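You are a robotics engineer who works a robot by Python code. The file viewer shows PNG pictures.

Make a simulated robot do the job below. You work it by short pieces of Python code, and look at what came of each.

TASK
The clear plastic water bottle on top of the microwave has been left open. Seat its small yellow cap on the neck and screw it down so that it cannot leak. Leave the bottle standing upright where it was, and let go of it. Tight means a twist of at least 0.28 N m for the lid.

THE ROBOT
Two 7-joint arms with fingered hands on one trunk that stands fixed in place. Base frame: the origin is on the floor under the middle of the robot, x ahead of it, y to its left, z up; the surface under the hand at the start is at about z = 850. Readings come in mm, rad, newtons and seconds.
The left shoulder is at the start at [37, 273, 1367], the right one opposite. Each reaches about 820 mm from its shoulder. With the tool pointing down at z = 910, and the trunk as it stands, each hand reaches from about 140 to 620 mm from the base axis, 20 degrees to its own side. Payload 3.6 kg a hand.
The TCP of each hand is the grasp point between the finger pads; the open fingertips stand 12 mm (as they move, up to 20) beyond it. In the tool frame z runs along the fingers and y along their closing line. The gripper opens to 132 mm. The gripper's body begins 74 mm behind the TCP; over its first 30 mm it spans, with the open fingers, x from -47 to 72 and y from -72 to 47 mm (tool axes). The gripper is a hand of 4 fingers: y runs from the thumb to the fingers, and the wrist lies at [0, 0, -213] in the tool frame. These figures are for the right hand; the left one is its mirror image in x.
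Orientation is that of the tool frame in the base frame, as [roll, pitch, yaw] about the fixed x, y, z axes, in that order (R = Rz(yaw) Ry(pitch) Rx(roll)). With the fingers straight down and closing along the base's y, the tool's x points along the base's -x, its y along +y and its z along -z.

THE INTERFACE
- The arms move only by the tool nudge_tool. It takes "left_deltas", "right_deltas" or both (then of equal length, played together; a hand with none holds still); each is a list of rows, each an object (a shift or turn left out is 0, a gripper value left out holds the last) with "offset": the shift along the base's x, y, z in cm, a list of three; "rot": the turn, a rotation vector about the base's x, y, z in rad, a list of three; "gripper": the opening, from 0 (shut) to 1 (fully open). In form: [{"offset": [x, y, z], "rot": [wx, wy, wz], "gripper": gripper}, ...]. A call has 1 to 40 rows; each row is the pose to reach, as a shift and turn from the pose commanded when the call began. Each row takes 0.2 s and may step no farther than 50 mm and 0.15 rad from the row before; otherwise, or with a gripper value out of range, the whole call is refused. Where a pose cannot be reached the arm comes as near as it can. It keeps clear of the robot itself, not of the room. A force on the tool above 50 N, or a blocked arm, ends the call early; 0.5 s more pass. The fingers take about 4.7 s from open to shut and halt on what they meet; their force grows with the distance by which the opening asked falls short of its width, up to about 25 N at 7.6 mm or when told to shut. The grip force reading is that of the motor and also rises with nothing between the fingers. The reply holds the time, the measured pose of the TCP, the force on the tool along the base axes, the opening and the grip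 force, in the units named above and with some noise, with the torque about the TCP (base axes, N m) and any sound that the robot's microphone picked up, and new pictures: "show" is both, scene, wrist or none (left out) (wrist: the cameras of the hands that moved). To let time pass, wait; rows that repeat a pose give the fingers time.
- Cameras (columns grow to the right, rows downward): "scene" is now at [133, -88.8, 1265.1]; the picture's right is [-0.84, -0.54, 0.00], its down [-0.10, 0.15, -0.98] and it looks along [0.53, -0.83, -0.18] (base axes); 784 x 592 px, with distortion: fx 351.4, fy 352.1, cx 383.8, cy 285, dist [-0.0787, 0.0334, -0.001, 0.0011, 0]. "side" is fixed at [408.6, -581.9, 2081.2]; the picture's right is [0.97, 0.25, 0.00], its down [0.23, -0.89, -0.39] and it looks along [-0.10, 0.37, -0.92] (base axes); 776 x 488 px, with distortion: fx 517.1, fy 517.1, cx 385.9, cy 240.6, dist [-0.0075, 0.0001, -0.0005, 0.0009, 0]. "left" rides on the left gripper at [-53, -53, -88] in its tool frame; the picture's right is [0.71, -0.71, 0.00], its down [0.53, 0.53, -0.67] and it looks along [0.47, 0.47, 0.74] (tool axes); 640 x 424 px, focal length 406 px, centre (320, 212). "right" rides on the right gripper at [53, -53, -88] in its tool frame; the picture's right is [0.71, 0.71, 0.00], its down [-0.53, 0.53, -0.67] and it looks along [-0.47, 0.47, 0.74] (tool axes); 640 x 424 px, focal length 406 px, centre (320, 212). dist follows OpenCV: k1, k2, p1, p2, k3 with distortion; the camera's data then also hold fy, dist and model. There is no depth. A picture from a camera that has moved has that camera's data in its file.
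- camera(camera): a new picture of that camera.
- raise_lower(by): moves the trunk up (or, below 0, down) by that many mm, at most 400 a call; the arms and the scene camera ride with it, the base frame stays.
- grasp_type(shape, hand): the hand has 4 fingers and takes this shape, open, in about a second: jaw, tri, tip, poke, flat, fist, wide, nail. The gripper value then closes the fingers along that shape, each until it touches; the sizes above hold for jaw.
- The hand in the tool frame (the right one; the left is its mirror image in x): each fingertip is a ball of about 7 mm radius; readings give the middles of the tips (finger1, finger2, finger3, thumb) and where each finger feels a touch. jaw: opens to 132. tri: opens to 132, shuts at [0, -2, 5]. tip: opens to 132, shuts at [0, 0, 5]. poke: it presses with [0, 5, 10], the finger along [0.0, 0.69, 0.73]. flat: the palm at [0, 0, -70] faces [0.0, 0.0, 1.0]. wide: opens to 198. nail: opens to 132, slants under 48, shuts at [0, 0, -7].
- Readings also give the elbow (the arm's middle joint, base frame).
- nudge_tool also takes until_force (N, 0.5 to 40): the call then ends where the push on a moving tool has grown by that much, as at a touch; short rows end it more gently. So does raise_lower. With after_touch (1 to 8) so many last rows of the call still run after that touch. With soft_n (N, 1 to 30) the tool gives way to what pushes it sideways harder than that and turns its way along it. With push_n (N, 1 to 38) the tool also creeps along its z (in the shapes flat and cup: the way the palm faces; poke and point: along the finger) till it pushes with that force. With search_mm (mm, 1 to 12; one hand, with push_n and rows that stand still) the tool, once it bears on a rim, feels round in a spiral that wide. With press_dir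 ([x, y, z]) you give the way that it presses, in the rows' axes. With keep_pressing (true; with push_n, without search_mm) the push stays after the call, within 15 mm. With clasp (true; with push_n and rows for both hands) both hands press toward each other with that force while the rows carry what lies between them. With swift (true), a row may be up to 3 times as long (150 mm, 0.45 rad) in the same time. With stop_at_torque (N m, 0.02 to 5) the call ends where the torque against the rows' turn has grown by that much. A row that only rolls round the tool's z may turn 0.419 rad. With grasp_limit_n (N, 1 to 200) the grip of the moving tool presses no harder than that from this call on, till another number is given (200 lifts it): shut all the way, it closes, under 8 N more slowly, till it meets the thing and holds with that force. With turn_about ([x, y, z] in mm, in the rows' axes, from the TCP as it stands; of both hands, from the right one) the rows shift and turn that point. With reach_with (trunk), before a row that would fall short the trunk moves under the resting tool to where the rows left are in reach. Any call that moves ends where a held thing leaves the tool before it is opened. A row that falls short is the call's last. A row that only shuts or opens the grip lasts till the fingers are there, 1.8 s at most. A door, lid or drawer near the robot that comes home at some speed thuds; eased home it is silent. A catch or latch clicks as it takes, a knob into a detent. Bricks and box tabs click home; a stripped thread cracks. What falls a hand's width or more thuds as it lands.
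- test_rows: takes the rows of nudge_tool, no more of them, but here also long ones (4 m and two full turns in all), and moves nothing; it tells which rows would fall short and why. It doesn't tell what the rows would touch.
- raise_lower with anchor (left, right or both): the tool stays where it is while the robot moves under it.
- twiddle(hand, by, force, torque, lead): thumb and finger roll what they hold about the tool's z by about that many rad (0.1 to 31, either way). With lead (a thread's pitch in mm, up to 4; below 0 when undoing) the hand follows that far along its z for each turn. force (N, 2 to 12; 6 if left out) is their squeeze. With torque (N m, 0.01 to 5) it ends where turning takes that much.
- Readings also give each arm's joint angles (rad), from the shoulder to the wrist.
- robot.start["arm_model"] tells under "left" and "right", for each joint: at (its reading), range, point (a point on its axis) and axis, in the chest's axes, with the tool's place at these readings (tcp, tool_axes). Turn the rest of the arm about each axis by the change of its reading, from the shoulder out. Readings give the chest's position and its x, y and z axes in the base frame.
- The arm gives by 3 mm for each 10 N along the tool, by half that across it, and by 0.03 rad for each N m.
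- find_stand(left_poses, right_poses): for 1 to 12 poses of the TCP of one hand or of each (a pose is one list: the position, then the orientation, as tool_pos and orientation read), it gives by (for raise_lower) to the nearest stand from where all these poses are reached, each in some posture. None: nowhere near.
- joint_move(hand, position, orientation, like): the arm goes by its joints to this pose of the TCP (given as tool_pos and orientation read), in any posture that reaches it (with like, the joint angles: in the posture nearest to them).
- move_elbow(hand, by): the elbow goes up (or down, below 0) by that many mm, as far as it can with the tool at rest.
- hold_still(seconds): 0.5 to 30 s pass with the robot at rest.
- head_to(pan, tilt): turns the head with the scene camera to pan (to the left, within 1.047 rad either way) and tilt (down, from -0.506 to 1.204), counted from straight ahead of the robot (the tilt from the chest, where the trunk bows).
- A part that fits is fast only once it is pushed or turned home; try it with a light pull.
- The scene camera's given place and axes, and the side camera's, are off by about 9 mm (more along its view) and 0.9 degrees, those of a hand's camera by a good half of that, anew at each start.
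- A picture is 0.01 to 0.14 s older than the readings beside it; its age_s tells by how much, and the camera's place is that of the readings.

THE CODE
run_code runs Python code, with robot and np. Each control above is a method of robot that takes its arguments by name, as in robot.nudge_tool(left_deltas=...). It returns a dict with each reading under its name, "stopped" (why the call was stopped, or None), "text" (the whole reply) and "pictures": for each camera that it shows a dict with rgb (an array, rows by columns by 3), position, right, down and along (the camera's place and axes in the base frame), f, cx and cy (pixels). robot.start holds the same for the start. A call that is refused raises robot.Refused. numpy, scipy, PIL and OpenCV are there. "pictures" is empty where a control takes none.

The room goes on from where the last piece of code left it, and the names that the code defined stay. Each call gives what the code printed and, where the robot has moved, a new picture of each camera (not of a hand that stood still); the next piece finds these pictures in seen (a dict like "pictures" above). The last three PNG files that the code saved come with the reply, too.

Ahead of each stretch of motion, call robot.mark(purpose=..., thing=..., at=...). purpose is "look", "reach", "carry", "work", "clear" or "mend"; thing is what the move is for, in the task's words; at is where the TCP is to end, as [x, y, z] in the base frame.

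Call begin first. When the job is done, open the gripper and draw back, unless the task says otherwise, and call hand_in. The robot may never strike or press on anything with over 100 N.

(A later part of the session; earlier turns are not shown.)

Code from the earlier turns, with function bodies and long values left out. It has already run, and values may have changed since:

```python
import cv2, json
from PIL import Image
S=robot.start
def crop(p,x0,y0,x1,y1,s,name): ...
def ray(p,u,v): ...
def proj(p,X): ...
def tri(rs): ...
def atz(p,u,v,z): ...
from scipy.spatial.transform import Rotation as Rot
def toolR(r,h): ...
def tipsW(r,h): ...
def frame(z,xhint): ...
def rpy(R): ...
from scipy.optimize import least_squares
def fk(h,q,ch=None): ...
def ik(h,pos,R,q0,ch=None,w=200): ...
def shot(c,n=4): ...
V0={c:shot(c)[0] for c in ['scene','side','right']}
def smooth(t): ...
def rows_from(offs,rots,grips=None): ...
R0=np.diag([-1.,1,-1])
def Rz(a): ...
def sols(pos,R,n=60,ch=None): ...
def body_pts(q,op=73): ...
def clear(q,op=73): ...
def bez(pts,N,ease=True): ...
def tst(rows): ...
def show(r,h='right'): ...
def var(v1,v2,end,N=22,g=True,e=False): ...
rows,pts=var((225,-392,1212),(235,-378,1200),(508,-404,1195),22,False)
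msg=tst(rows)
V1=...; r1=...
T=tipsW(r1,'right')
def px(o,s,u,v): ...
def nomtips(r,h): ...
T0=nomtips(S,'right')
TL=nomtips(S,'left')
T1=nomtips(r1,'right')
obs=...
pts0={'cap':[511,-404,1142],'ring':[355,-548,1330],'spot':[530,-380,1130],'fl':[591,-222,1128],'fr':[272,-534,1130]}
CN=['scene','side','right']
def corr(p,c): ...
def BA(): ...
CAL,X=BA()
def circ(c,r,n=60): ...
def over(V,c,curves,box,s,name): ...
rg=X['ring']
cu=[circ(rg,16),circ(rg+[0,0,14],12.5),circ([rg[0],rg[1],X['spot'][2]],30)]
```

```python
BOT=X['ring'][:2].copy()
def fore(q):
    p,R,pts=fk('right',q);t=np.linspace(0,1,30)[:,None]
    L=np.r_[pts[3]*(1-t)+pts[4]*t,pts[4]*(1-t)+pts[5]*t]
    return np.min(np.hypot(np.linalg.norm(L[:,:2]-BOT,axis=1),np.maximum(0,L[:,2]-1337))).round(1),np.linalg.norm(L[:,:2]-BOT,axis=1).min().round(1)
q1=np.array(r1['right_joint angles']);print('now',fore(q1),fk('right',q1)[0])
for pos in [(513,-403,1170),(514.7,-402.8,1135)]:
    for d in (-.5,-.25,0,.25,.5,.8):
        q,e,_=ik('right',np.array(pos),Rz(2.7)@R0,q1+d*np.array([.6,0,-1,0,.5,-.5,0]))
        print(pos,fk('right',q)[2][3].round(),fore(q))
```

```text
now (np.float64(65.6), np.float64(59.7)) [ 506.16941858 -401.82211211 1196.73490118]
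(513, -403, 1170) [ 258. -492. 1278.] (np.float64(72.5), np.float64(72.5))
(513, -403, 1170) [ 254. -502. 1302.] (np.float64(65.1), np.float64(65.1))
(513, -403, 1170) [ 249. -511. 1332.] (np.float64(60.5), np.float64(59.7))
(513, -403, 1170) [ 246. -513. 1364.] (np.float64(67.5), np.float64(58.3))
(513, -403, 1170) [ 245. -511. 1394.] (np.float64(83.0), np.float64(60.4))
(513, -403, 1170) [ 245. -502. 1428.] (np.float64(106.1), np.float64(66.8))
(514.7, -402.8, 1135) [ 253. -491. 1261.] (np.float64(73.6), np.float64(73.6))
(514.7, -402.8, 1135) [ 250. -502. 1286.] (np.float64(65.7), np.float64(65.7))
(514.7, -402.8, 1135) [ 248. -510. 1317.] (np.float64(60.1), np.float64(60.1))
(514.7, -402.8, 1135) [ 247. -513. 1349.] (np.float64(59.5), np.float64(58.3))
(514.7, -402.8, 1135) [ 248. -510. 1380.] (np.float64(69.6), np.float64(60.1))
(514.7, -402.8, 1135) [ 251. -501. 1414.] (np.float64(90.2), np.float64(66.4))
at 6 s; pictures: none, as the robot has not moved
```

```python
robot.mark(purpose='reach',thing='small yellow cap',at=[514.7,-402.8,1135.5])
r=robot.move_elbow(hand='right',by=90);show(r);print(fore(np.array(r['right_joint angles'])))
if r['stopped'] is None:
    cur=np.array(r['right_tool_pos']);goal=np.array([514.7,-402.8,1136.0])
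    N=7;pts=bez([cur,[goal[0],goal[1],1175],[goal[0],goal[1],1160],goal],N)
    rows=rows_from(pts-cur,[[0,0,0]]*N);rows[0]['gripper']=0.34
    r2=robot.nudge_tool(right_deltas=rows,until_force=4);show(r2);print(fore(np.array(r2['right_joint angles'])))
    V2={c:shot(c)[0] for c in ['scene','side','right']}
    cu=[circ(X['cap'],15),circ(X['cap']-[0,0,12],15.5)]
    over(V2,'right',cu,(170,50,500,330),3,'a.png');over(V2,'scene',cu,(225,270,325,340),10,'b.png')
```

```text
t: 7.5
right_tool_pos: [506.1, -403.7, 1196.5]
right_orientation: [3.139, 0.005, -0.444]
right_wrist_force: [-0.6, -0.4, -0.4]
right_moment: [0.0, -0.03, 0.0]
right_gripper_width: 59.5
right_finger_force: 0.1
right_shape: jaw
right_fingertips: [[36.4, -1.2, 5.3], [-0.1, 36.0, 4.7], [-36.2, -0.6, 4.8], [0.1, -36.7, 5.0]]
right_joint angles: [1.585, 1.285, -1.539, 1.459, -1.299, 1.48, -0.658]
right_elbow: [235.5, -506.0, 1431.3]
trunk travel left (down, up): [-612.0, 64.0]
chest position: [1.7, 1.0, 1333.4]
chest axes: [[1.0, 0.0001, -0.0019], [-0.0001, 1.0, -0.0001], [0.0019, 0.0001, 1.0]]
head pan, tilt: [-0.998, 0.185]
(np.float64(112.8), np.float64(65.2))
t: 10.4
right_tool_pos: [515.1, -403.0, 1136.7]
right_orientation: [3.138, 0.005, -0.444]
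right_wrist_force: [0.1, 0.0, -0.2]
right_moment: [0.03, 0.01, -0.02]
right_gripper_width: 45.9
right_finger_force: 0.0
right_shape: jaw
right_fingertips: [[29.4, -0.6, 5.0], [0.1, 28.9, 5.2], [-28.9, -0.1, 5.1], [0.0, -28.7, 5.1]]
right_joint angles: [1.478, 1.229, -1.555, 1.431, -1.349, 1.368, -0.661]
right_elbow: [249.1, -501.7, 1404.5]
right joints allow a turn about the tool's z of: [3.665, -2.269]
trunk travel left (down, up): [-612.0, 64.0]
chest position: [1.8, 0.7, 1333.3]
chest axes: [[1.0, 0.0, -0.002], [0.0, 1.0, 0.0001], [0.002, -0.0001, 1.0]]
head pan, tilt: [-0.998, 0.185]
(np.float64(83.4), np.float64(64.4))
at 10 s; pictures: scene, right, side, a.png, b.png
```

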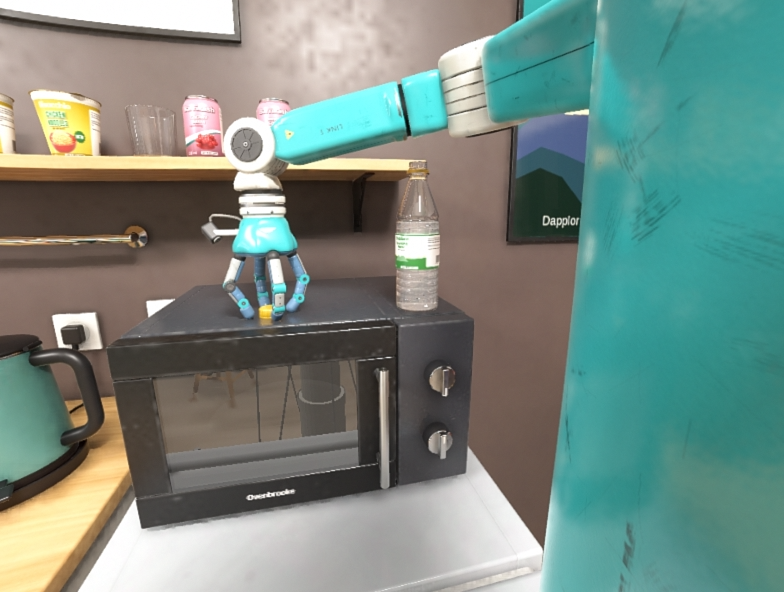

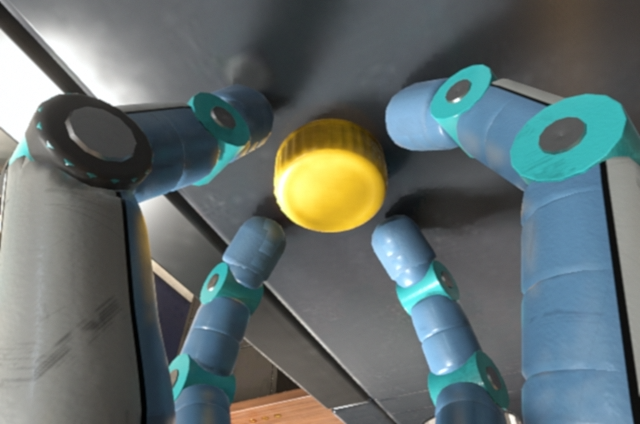

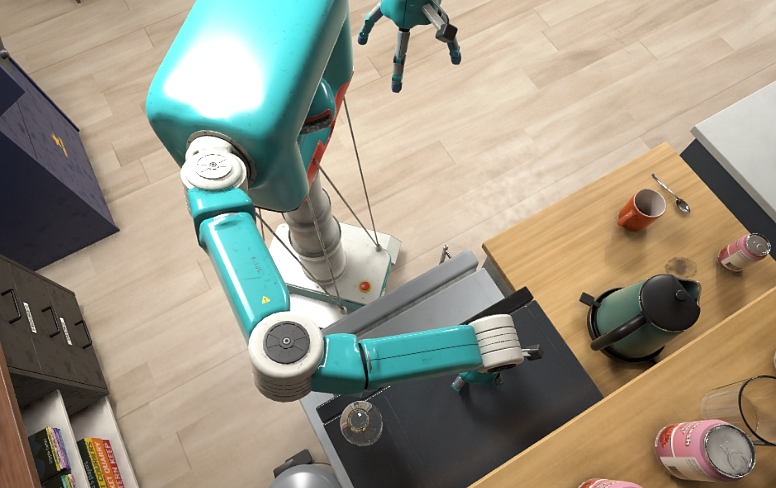

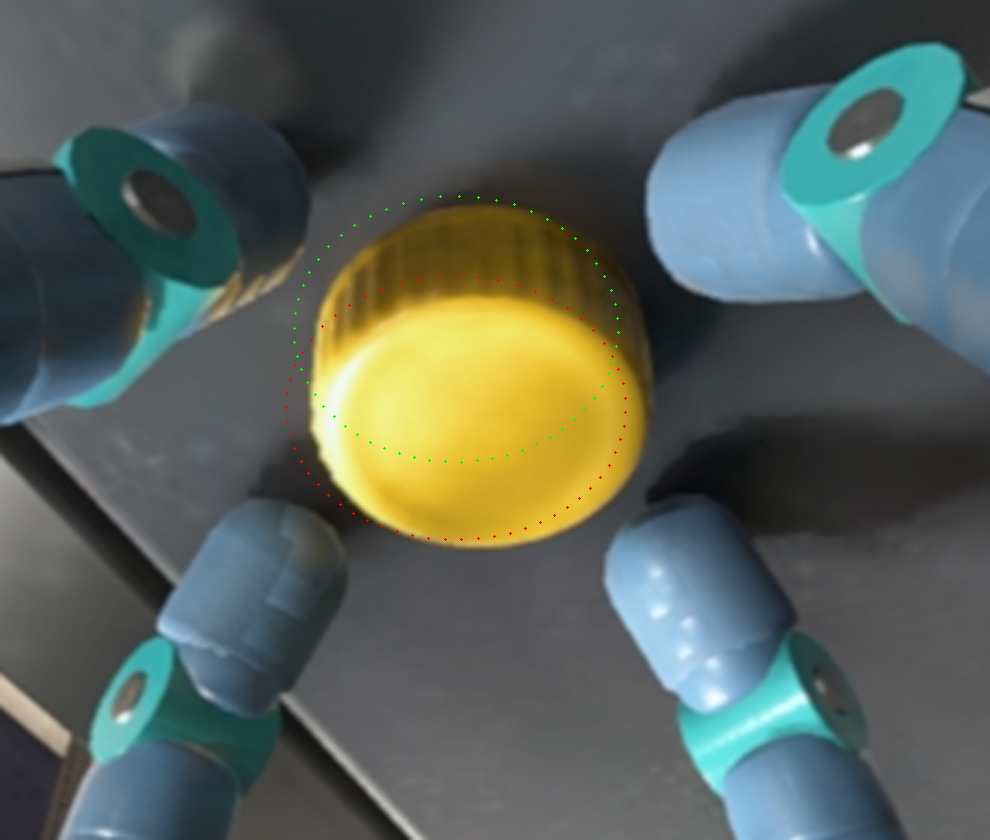

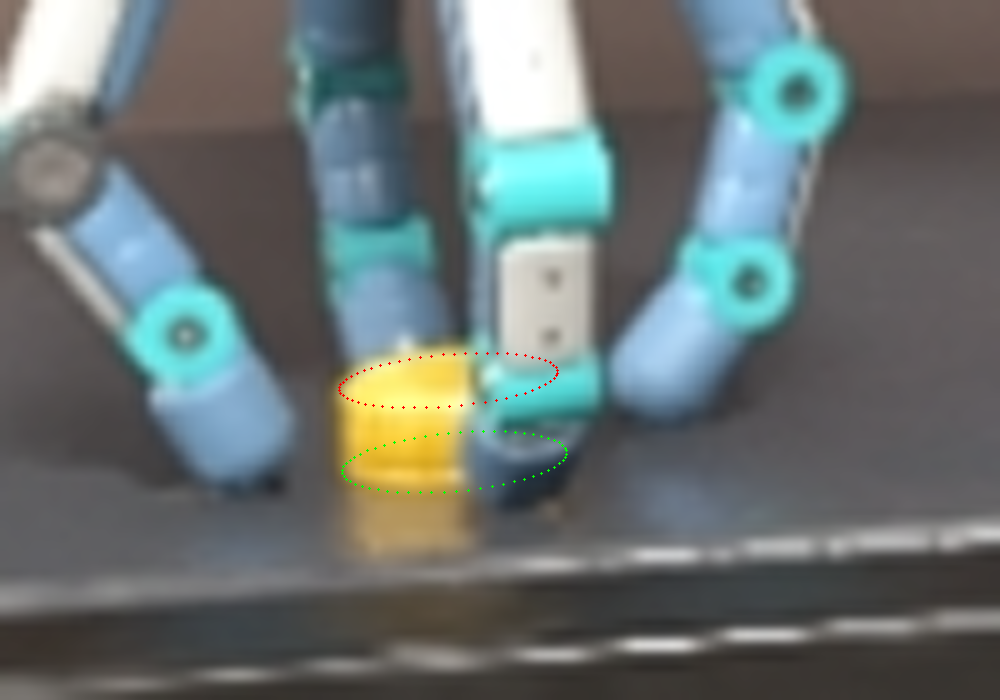

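```python
for V,r in ((V0,S),(V1,r1),(V2,r2)):
    R=toolR(r,'right');p=V['right'];print((R.T@(p['position']-r['right_tool_pos'])).round(1),(R.T@p['along']).round(4),(R.T@p['right']).round(4), (fk('right',r['right_joint angles'])[0]-r['right_tool_pos']).round(1))
T2=nomtips(r2,'right')
for i,u in enumerate([(742,207),(675,570),(277,570),(215,198)]): obs.append(('right',V2,T2[i],px((170,50),3,*u),2.5))
for i,u in [(1,(665,366)),(3,(233,425))]: obs.append(('scene',V2,T2[i],px((225,270),10,*u),.7))
obs+=[('right',V2,'cap',px((170,50),3,480,427),1.5),('right',V2,'spot',px((170,50),3,235,65),2.5)]
CAL,X=BA()
```

```text
[ 56.1 -53.5 -89.6] [-0.4738  0.4711  0.744 ] [0.706  0.7082 0.0012] [-1.4  0.9  0.6]
[ 52.4 -53.9 -89. ] [-0.4734  0.4725  0.7434] [ 0.7057  0.7084 -0.0008] [0.1 2.1 0.3]
[ 52.8 -51.1 -88.3] [-0.473   0.4726  0.7437] [0.7081 0.7061 0.0017] [-0.3  1.   0.1]
[[ 7.684  4.621 -8.416 -0.012  0.008  0.008]
 [ 4.841 -2.112 -2.809 -0.009 -0.012 -0.006]
 [-2.434 -0.905  7.632 -0.006 -0.003  0.008]]
[ 0.1 -0.2  0.1 -0.1 -0.5  0.2  1.2 -0.1 -1.  -0.5  0.7  0.3 -0.  -0.7 -1.   0.6 -1.6  0.7  0.8 -0.1 -0.9  0.2  0.5 -0.7  0.9  0.6  1.4  0.9  1.5 -0.6  1.9
 -0.3  2.1  1.9 -0.2 -0.1  2.4  1.  -0.   0.2  0.1  0.3  0.  -0.   0.  -0.   0.3 -0.2 -0.3  0.5 -0.2  0.1 -0.5 -0.2 -0.6  0.2 -0.5 -0.3 -0.   0.  -0.   0.
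 -0.8 -1.9 -0.1 -0.7 -2.  -0.4 -1.7 -0.2 -1.4  0.2  0.2  0.6 -1.8 -0.7 -0.4 -0.3  1.3  0.8 -0.8 -1.   0.7  0.7  0.8 -0.4 -0.3 -0.8 -1.  -0.5 -0.7 -0.3  1.3
 -0.9 -0.4  1.1]
cap [ 515.1 -403.3 1134.5] [0.5 0.4 0.7]
ring [ 357.9 -551.5 1322.2] [0.8 1.  1. ]
spot [ 535.  -375.5 1122.2] [0.6 0.5 0.8]
fl [ 587.2 -225.7 1119. ] [2.4 1.4 2.1]
fr [ 264.1 -544.1 1120.5] [1.9 2.7 2.4]
at 10 s; pictures: none, as the robot has not moved
```

```python
def fixcam(V,r):
    V['right']['given']=V['right'].get('given',V['right']['position'])
    V['right']['position']=np.array(r['right_tool_pos'])+toolR(r,'right')@[53,-53,-88]
for V,r in ((V0,S),(V1,r1),(V2,r2)): fixcam(V,r)
CAL,X=BA()
robot.mark(purpose='reach',thing='small yellow cap',at=[515,-403,1135.7])
lev=Rot.from_matrix(Rz(2.7)@R0@toolR(r2,'right').T).as_rotvec();lev[2]=0;print(lev)
rows=[{'offset':[0,0,-0.1],'rot':lev.tolist(),'gripper':0.0}]+[{'offset':[0,0,-0.1],'rot':lev.tolist()}]*3
r3=robot.nudge_tool(right_deltas=rows);show(r3)
V3={c:shot(c)[0] for c in ['scene','right']};fixcam(V3,r3)
cu=[circ(X['cap'],15),circ(X['cap']-[0,0,12],15.5)]
over(V3,'right',cu,(170,50,500,330),3,'a.png');over(V3,'scene',cu,(225,270,325,340),10,'b.png')
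```

```text
[[ 8.015  4.385 -8.611 -0.013  0.007  0.009]
 [ 4.424 -1.431 -2.411 -0.008 -0.012 -0.006]
 [-2.49   0.649  7.439 -0.     0.001  0.002]]
[ 0.1 -0.1  0.1 -0.1 -0.5  0.2  1.1 -0.1 -0.9 -0.5  0.7  0.3 -0.  -0.7 -0.8 -0.4  0.4  0.2  1.  -0.1 -0.7  0.1  0.6 -0.7  1.1  0.6 -0.4  0.2 -0.2 -0.6 -0.2
 -0.7 -0.1  0.7 -0.3 -0.1 -0.1  0.2  0.2 -0.2  0.2  0.5 -0.1  0.  -0.1  0.  -0.4  0.  -0.2  0.1  0.3  0.2 -0.4 -0.  -0.7  0.2 -0.5  0.1 -0.1  0.  -0.1  0.
  0.5 -0.7  0.6  0.1 -0.9  0.1  0.4  0.5 -1.2  0.1  0.4  0.5 -0.  -0.1  0.3  0.1  1.3  0.7 -0.9 -1.   0.6  0.7  0.7 -0.2 -0.2 -0.7 -1.  -0.5 -0.7  0.2  1.2
 -0.1  0.1  0.3]
cap [ 515.3 -403.1 1134.4] [0.5 0.4 0.7]
ring [ 357.9 -551.3 1322.1] [0.8 1.  1. ]
spot [ 535.1 -374.7 1122.1] [0.6 0.5 0.9]
fl [ 586.9 -225.4 1118.8] [2.4 1.4 2.1]
fr [ 264.1 -543.7 1120.5] [1.9 2.6 2.4]
[ 0.00110382 -0.00605711  0.        ]
t: 11.7
right_tool_pos: [515.6, -402.1, 1135.2]
right_orientation: [3.139, -0.007, -0.443]
right_wrist_force: [0.2, 0.1, -0.7]
right_mean force: [-0.25, 0.17, 0.31]
right_moment: [0.01, -0.01, 0.02]
right_gripper_width: 28.7
right_finger_force: 25.2
right_shape: jaw
right_fingertips: [[19.1, -0.1, 3.5], [-0.1, 18.2, 3.8], [-19.6, -0.3, 4.0], [0.0, -19.8, 5.3]]
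right_touch: [[14.9, 0.4, 3.6], [0.0, 14.9, 3.7], [-15.9, 0.4, 3.7], [-0.1, -15.8, 4.0]]
right_joint angles: [1.477, 1.234, -1.555, 1.443, -1.358, 1.358, -0.654]
right_elbow: [247.0, -508.5, 1403.1]
right joints allow a turn about the tool's z of: [3.665, -2.269]
trunk travel left (down, up): [-612.0, 64.0]
chest position: [1.9, 0.7, 1334.6]
chest axes: [[1.0, 0.0, -0.0021], [0.0, 1.0, 0.0001], [0.0021, -0.0001, 1.0]]
head pan, tilt: [-0.998, 0.185]
at 12 s; pictures: scene, right, side, a.png, b.png
```

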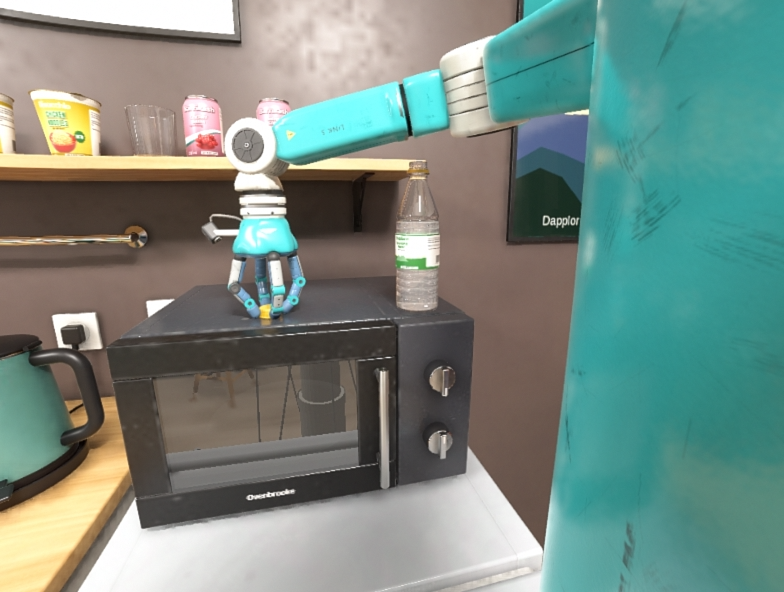

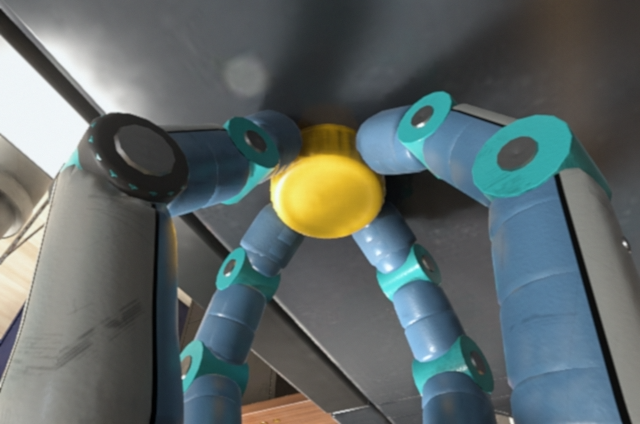

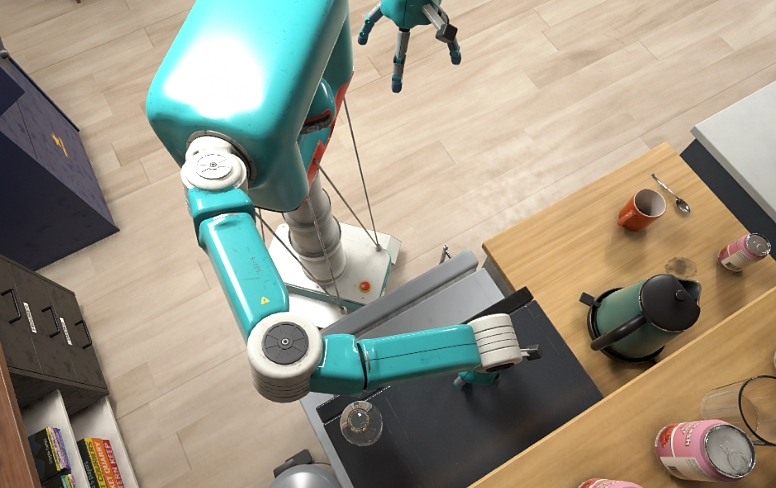

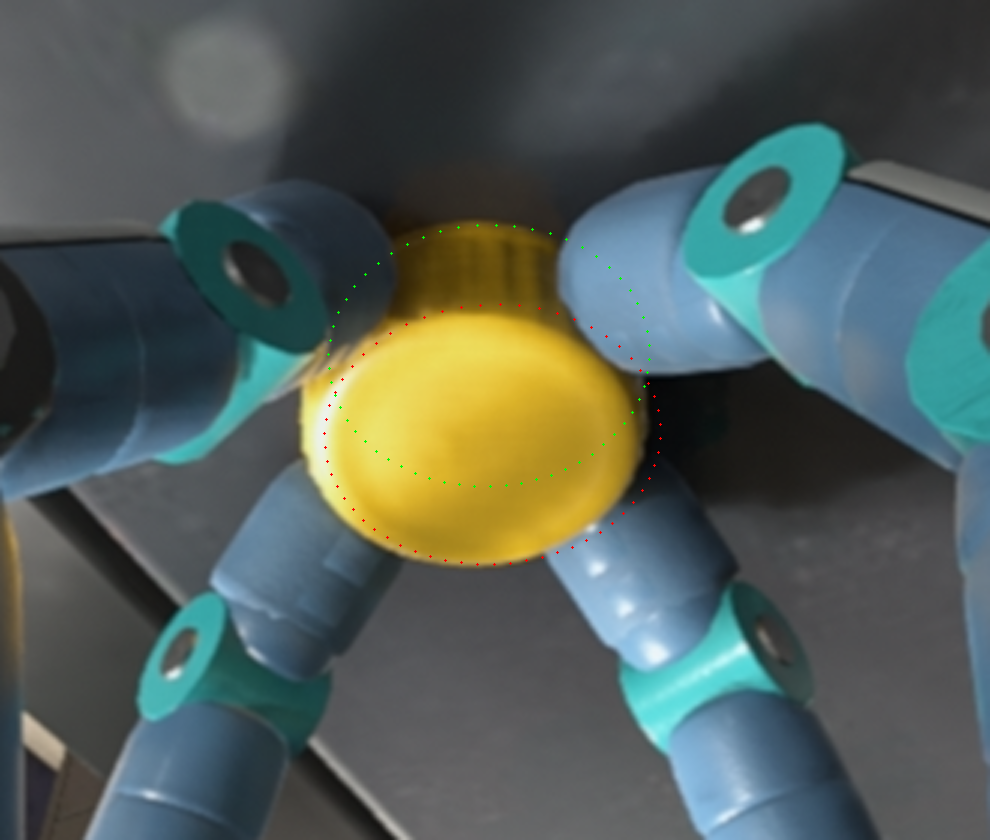

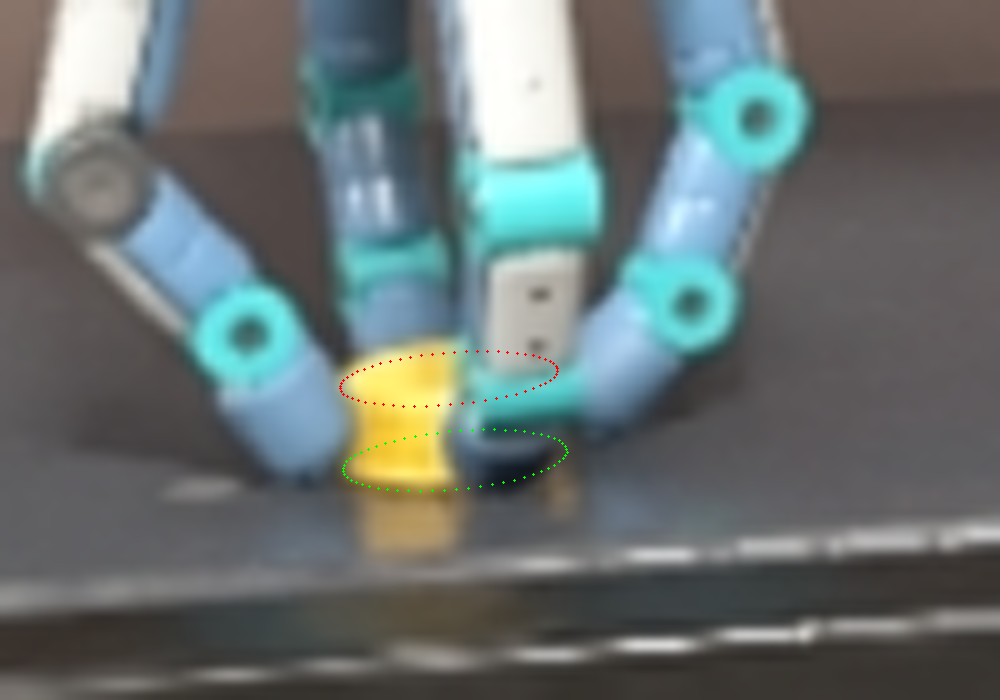

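```python
cur=np.array([515.2,-402.6,1135.4]);hov=np.array([358,-551.3,1385.])
N=18;t=np.arange(1,N+1)/N
pts=bez([cur,(515,-402,1330),(450,-450,1405),hov],N)
Rc=toolR(r3,'right');Rg=Rz(4.5)@R0
lev=Rot.from_matrix(Rz(2.7)@R0@Rc.T).as_rotvec();lev[2]=0;lev*=0.5
rots=[(Rot.from_rotvec([0,0,1.8*x])*Rot.from_rotvec(lev*x)).as_rotvec() for x in t]
rows=rows_from(pts-cur,rots);print(tst(rows))
q=np.array(r3['right_joint angles'])
for x,pp in zip(t,pts):
    q,e,_=ik('right',pp,Rz(2.7+1.8*x)@R0,q);print(pp.round(),q.round(2),fk('right',q)[2][3].round(),fore(q)[0],clear(q,20))
```

```text
every row is in reach
[ 515. -403. 1146.] [ 1.49  1.24 -1.54  1.43 -1.35  1.38 -0.76] [ 248. -505. 1406.] 86.5 (27, 86, 202)
[ 515. -403. 1161.] [ 1.51  1.25 -1.53  1.43 -1.34  1.42 -0.87] [ 247. -505. 1411.] 92.4 (33, 87, 202)
[ 514. -403. 1179.] [ 1.53  1.26 -1.52  1.43 -1.33  1.46 -0.97] [ 244. -506. 1418.] 100.3 (40, 87, 202)
[ 512. -404. 1200.] [ 1.56  1.27 -1.5   1.43 -1.32  1.5  -1.07] [ 242. -506. 1425.] 110.0 (49, 87, 201)
[ 510. -406. 1223.] [ 1.6   1.28 -1.48  1.42 -1.3   1.55 -1.18] [ 238. -506. 1433.] 121.1 (59, 87, 201)
[ 506. -409. 1247.] [ 1.63  1.3  -1.46  1.41 -1.29  1.61 -1.29] [ 234. -507. 1442.] 133.3 (70, 87, 201)
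[ 500. -414. 1273.] [ 1.67  1.32 -1.44  1.4  -1.28  1.66 -1.4 ] [ 229. -508. 1451.] 146.3 (82, 72, 201)
[ 492. -421. 1299.] [ 1.7   1.34 -1.42  1.39 -1.27  1.72 -1.51] [ 222. -510. 1459.] 159.6 (82, 64, 201)
[ 481. -430. 1323.] [ 1.74  1.37 -1.41  1.38 -1.26  1.78 -1.63] [ 213. -513. 1466.] 172.6 (71, 62, 201)
[ 468. -441. 1345.] [ 1.77  1.41 -1.39  1.38 -1.25  1.84 -1.75] [ 202. -518. 1472.] 185.0 (62, 63, 201)
[ 452. -456. 1362.] [ 1.79  1.45 -1.37  1.38 -1.25  1.89 -1.87] [ 189. -524. 1476.] 196.4 (57, 68, 201)
[ 435. -472. 1375.] [ 1.8   1.5  -1.36  1.4  -1.25  1.93 -2.  ] [ 174. -531. 1478.] 206.3 (54, 74, 201)
[ 418. -488. 1383.] [ 1.81  1.56 -1.34  1.41 -1.25  1.96 -2.13] [ 159. -539. 1478.] 214.7 (48, 79, 201)
[ 402. -505. 1387.] [ 1.82  1.61 -1.35  1.43 -1.25  1.98 -2.27] [ 143. -546. 1477.] 222.3 (35, 82, 201)
[ 387. -520. 1388.] [ 1.87  1.66 -1.41  1.44 -1.24  1.98 -2.4 ] [ 127. -551. 1478.] 229.6 (27, 83, 201)
[ 375. -533. 1388.] [ 1.91  1.71 -1.46  1.46 -1.24  1.98 -2.54] [ 114. -555. 1478.] 234.5 (22, 84, 201)
[ 365. -543. 1386.] [ 1.94  1.74 -1.5   1.47 -1.24  1.98 -2.67] [ 103. -558. 1477.] 237.6 (21, 85, 201)
[ 358. -551. 1385.] [ 1.96  1.77 -1.53  1.47 -1.25  1.98 -2.79] [  96. -560. 1476.] 239.6 (22, 87, 201)
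at 12 s; pictures: scene, side
```

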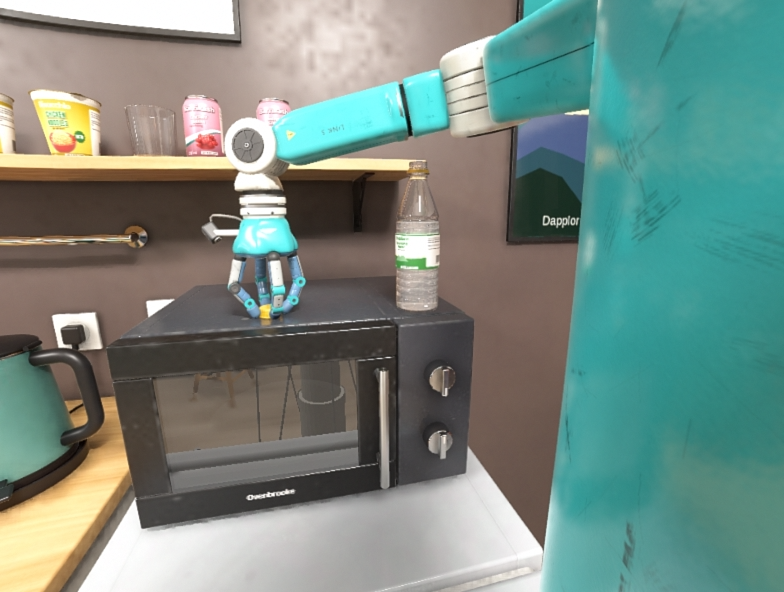

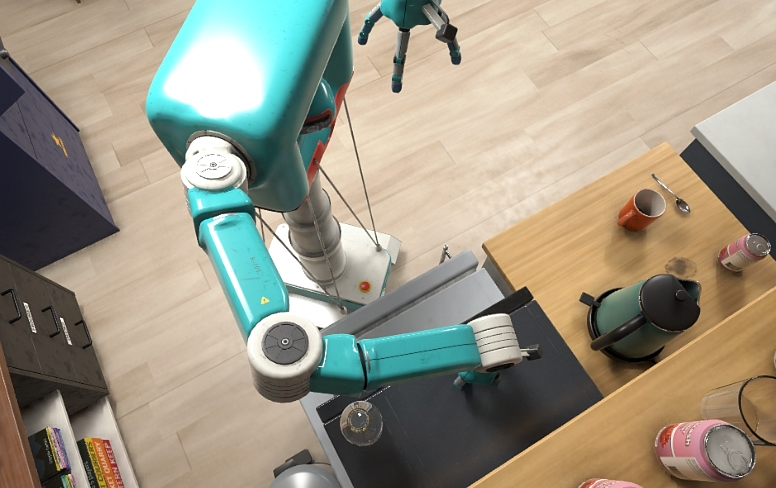

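```python
ex=[(358,-551.3,1348),(358,-551.3,1344),(358,-551.3,1340),(358,-551.3,1330)];er=[1.8,0,-1.9,-3.8]
msg=tst(rows+rows_from(np.array(ex)-cur,[[0,0,a] for a in er]));print(msg)
if msg.startswith('every'):
    robot.mark(purpose='carry',thing='small yellow cap onto the bottle neck',at=[358,-551.3,1344])
    r4=robot.nudge_tool(right_deltas=rows);show(r4)
    V4={c:shot(c)[0] for c in ['scene','right','side']};fixcam(V4,r4)
    def capc(r,dx=-.5,dy=-.4): 
        R=toolR(r,'right');return [np.array(r['right_tool_pos'])+(R@circ([dx,dy,z],rr).T).T for z,rr in ((0.5,15),(12.8,15.5))]
    rg=X['ring'];cu=[circ(rg,16),circ(rg+[0,0,14.5],12.5)]+capc(r4)
    over(V4,'right',cu,(230,0,430,250),5,'a.png');over(V4,'scene',cu,(375,100,465,195),11,'b.png')
```

```text
every row is in reach
t: 15.8
right_tool_pos: [357.0, -550.7, 1383.6]
right_orientation: [-3.14, -0.004, 1.362]
right_wrist_force: [0.1, -0.8, 0.2]
right_moment: [-0.02, -0.04, -0.05]
right_gripper_width: 30.1
right_finger_force: 25.1
right_shape: jaw
right_fingertips: [[19.1, -0.1, 3.5], [-0.1, 18.2, 3.8], [-19.6, -0.3, 4.0], [-0.1, -19.4, 4.1]]
right_touch: [[14.7, -0.2, 3.1], [-0.5, 14.2, 4.8], [-15.4, -0.2, 4.2], [-0.4, -16.0, 4.2]]
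right_joint angles: [1.768, 1.765, -1.306, 1.475, -1.258, 2.007, -2.779]
right_elbow: [99.4, -561.9, 1467.7]
right joints allow a turn about the tool's z of: [5.76, -0.175]
trunk travel left (down, up): [-612.0, 64.0]
chest position: [1.5, 0.2, 1334.6]
chest axes: [[1.0, 0.0, -0.0018], [0.0, 1.0, 0.0], [0.0018, 0.0, 1.0]]
head pan, tilt: [-0.998, 0.185]
at 16 s; pictures: scene, right, side, a.png, b.png
```

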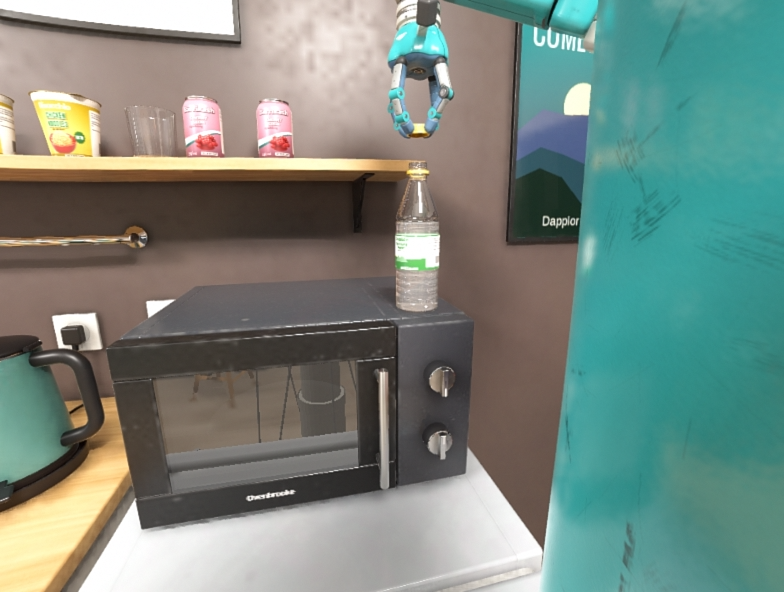

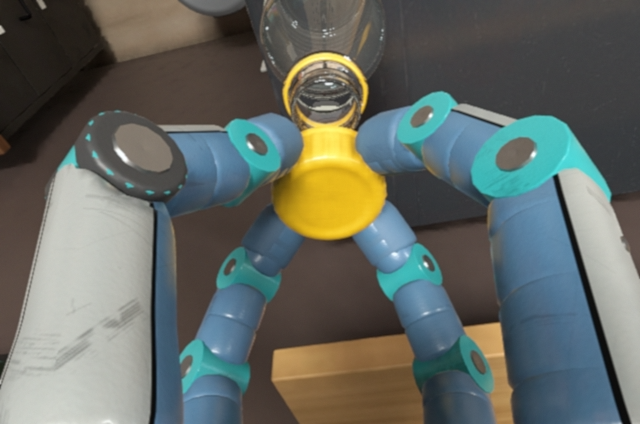

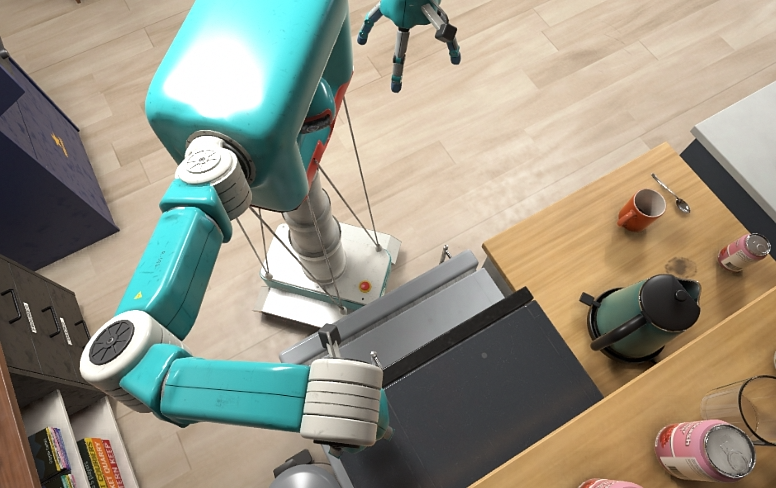

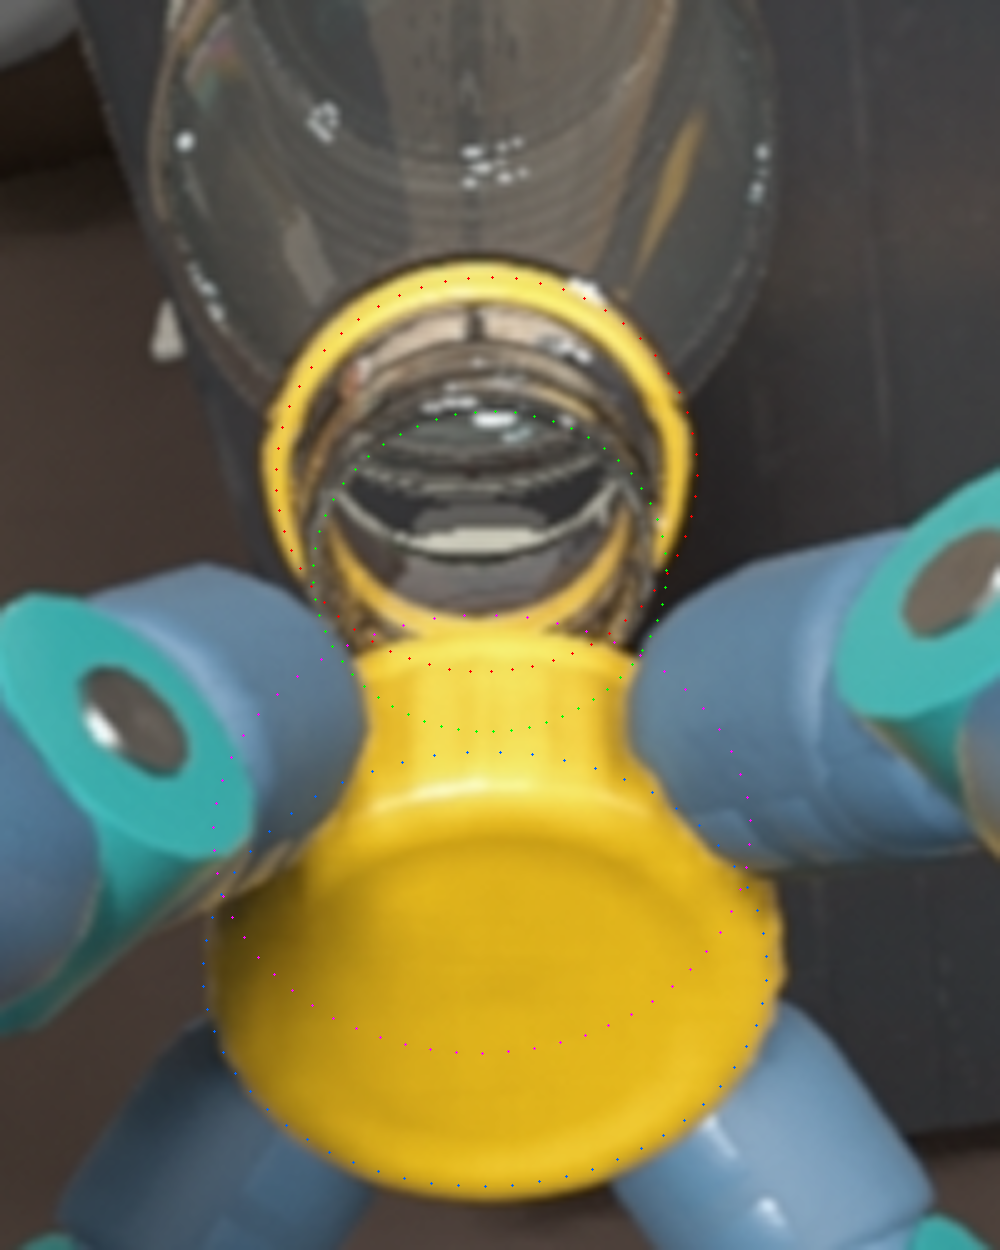

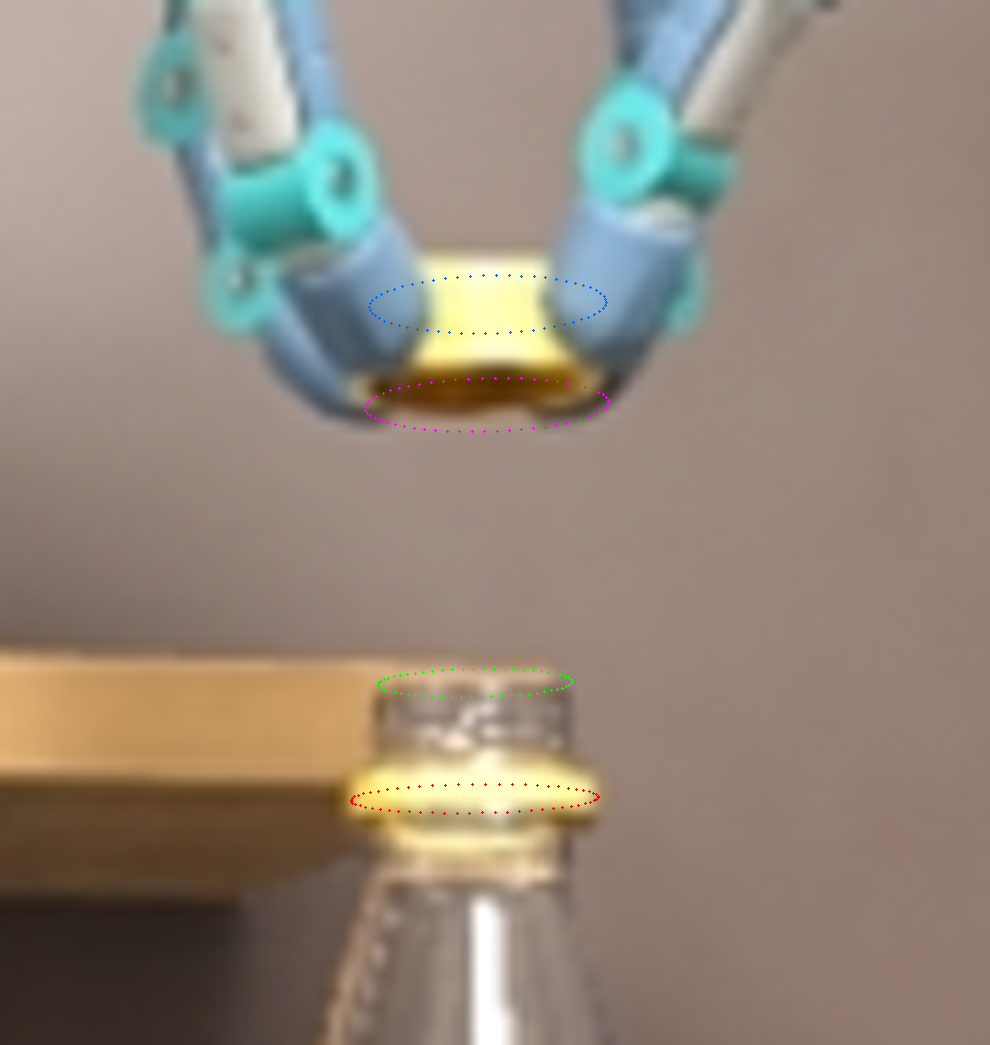

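```python
pc=corr(V4['right'],CAL['right']);tp=np.array(r4['right_tool_pos'])
for z in (1320.5,1321.5,1322.5): print('ring',z,(atz(pc,*px((230,0),5,478,468),z)-tp).round(2))
for z in (1335,1336,1337): print('mouth',z,(atz(pc,*px((230,0),5,482,570),z)-tp).round(2))
for dz in (-.5,0.5,1.2): print('cap',(atz(pc,*px((230,0),5,497,1012),tp[2]+dz)-tp).round(2))
print(X['ring']-tp, toolR(r4,'right')[:,2])
```

```text
ring 1320.5 [ -0.06  -0.21 -63.1 ]
ring 1321.5 [ -0.34   0.18 -62.1 ]
ring 1322.5 [ -0.61   0.57 -61.1 ]
mouth 1335 [  0.5   -0.88 -48.6 ]
mouth 1336 [  0.19  -0.45 -47.6 ]
mouth 1337 [ -0.12  -0.01 -46.6 ]
cap [ 0.95 -1.37 -0.5 ]
cap [ 0.47 -0.68  0.5 ]
cap [ 0.12 -0.19  1.2 ]
[  0.92413222  -0.58146828 -61.49389653] [-0.00072894  0.00424324 -0.99999073]
at 16 s; pictures: none, as the robot has not moved
```

```python
robot.mark(purpose='carry',thing='small yellow cap onto the bottle neck',at=[357,-550.6,1343])
zs=[-5,-10,-15,-20,-25,-29,-32]+list(np.arange(-34,-47.1,-1.3))
rows=rows_from([[-.7*min(1,-z/25),.5*min(1,-z/25),z] for z in zs],[[-0.002*min(1,-z/25),0,0] for z in zs])
r5=robot.nudge_tool(right_deltas=rows,until_force=3);show(r5)
def look(r):
    V={c:shot(c)[0] for c in ['scene','right']};fixcam(V,r)
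    cu=[circ(rg,16)]
    over(V,'right',cu,(200,20,460,280),3,'a.png');over(V,'scene',[],(380,125,460,195),11,'b.png');over(V,'scene',[],(370,145,470,325),5,'c.png')
    return V
V5=look(r5)
```

```text
t: 19.2
right_tool_pos: [358.9, -551.1, 1345.7]
right_orientation: [-3.14, -0.004, 1.36]
right_wrist_force: [-0.4, -0.2, 0.4]
right_moment: [-0.02, 0.0, 0.02]
right_gripper_width: 30.1
right_finger_force: 24.1
right_shape: jaw
right_fingertips: [[19.1, -0.1, 3.5], [-0.1, 18.2, 3.8], [-19.6, -0.3, 4.0], [-0.1, -19.4, 4.1]]
right_touch: [[15.2, -0.8, 3.6], [0.3, 15.2, 4.0], [-16.2, 0.1, 4.8], [-0.1, -16.3, 4.9]]
right_joint angles: [1.684, 1.812, -1.332, 1.569, -1.244, 1.89, -2.766]
right_elbow: [82.9, -566.7, 1460.5]
right joints allow a turn about the tool's z of: [5.76, -0.175]
trunk travel left (down, up): [-612.0, 63.0]
chest position: [1.3, 0.2, 1334.6]
chest axes: [[1.0, 0.0, -0.0016], [0.0, 1.0, 0.0001], [0.0016, -0.0001, 1.0]]
head pan, tilt: [-0.998, 0.185]
stopped in row 14 (right hand): the force on the tool changed by as much as was asked; the commanded pose now lies on the row's line, as far along as the tool got
at 19 s; pictures: scene, right, side, a.png, b.png, c.png
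```

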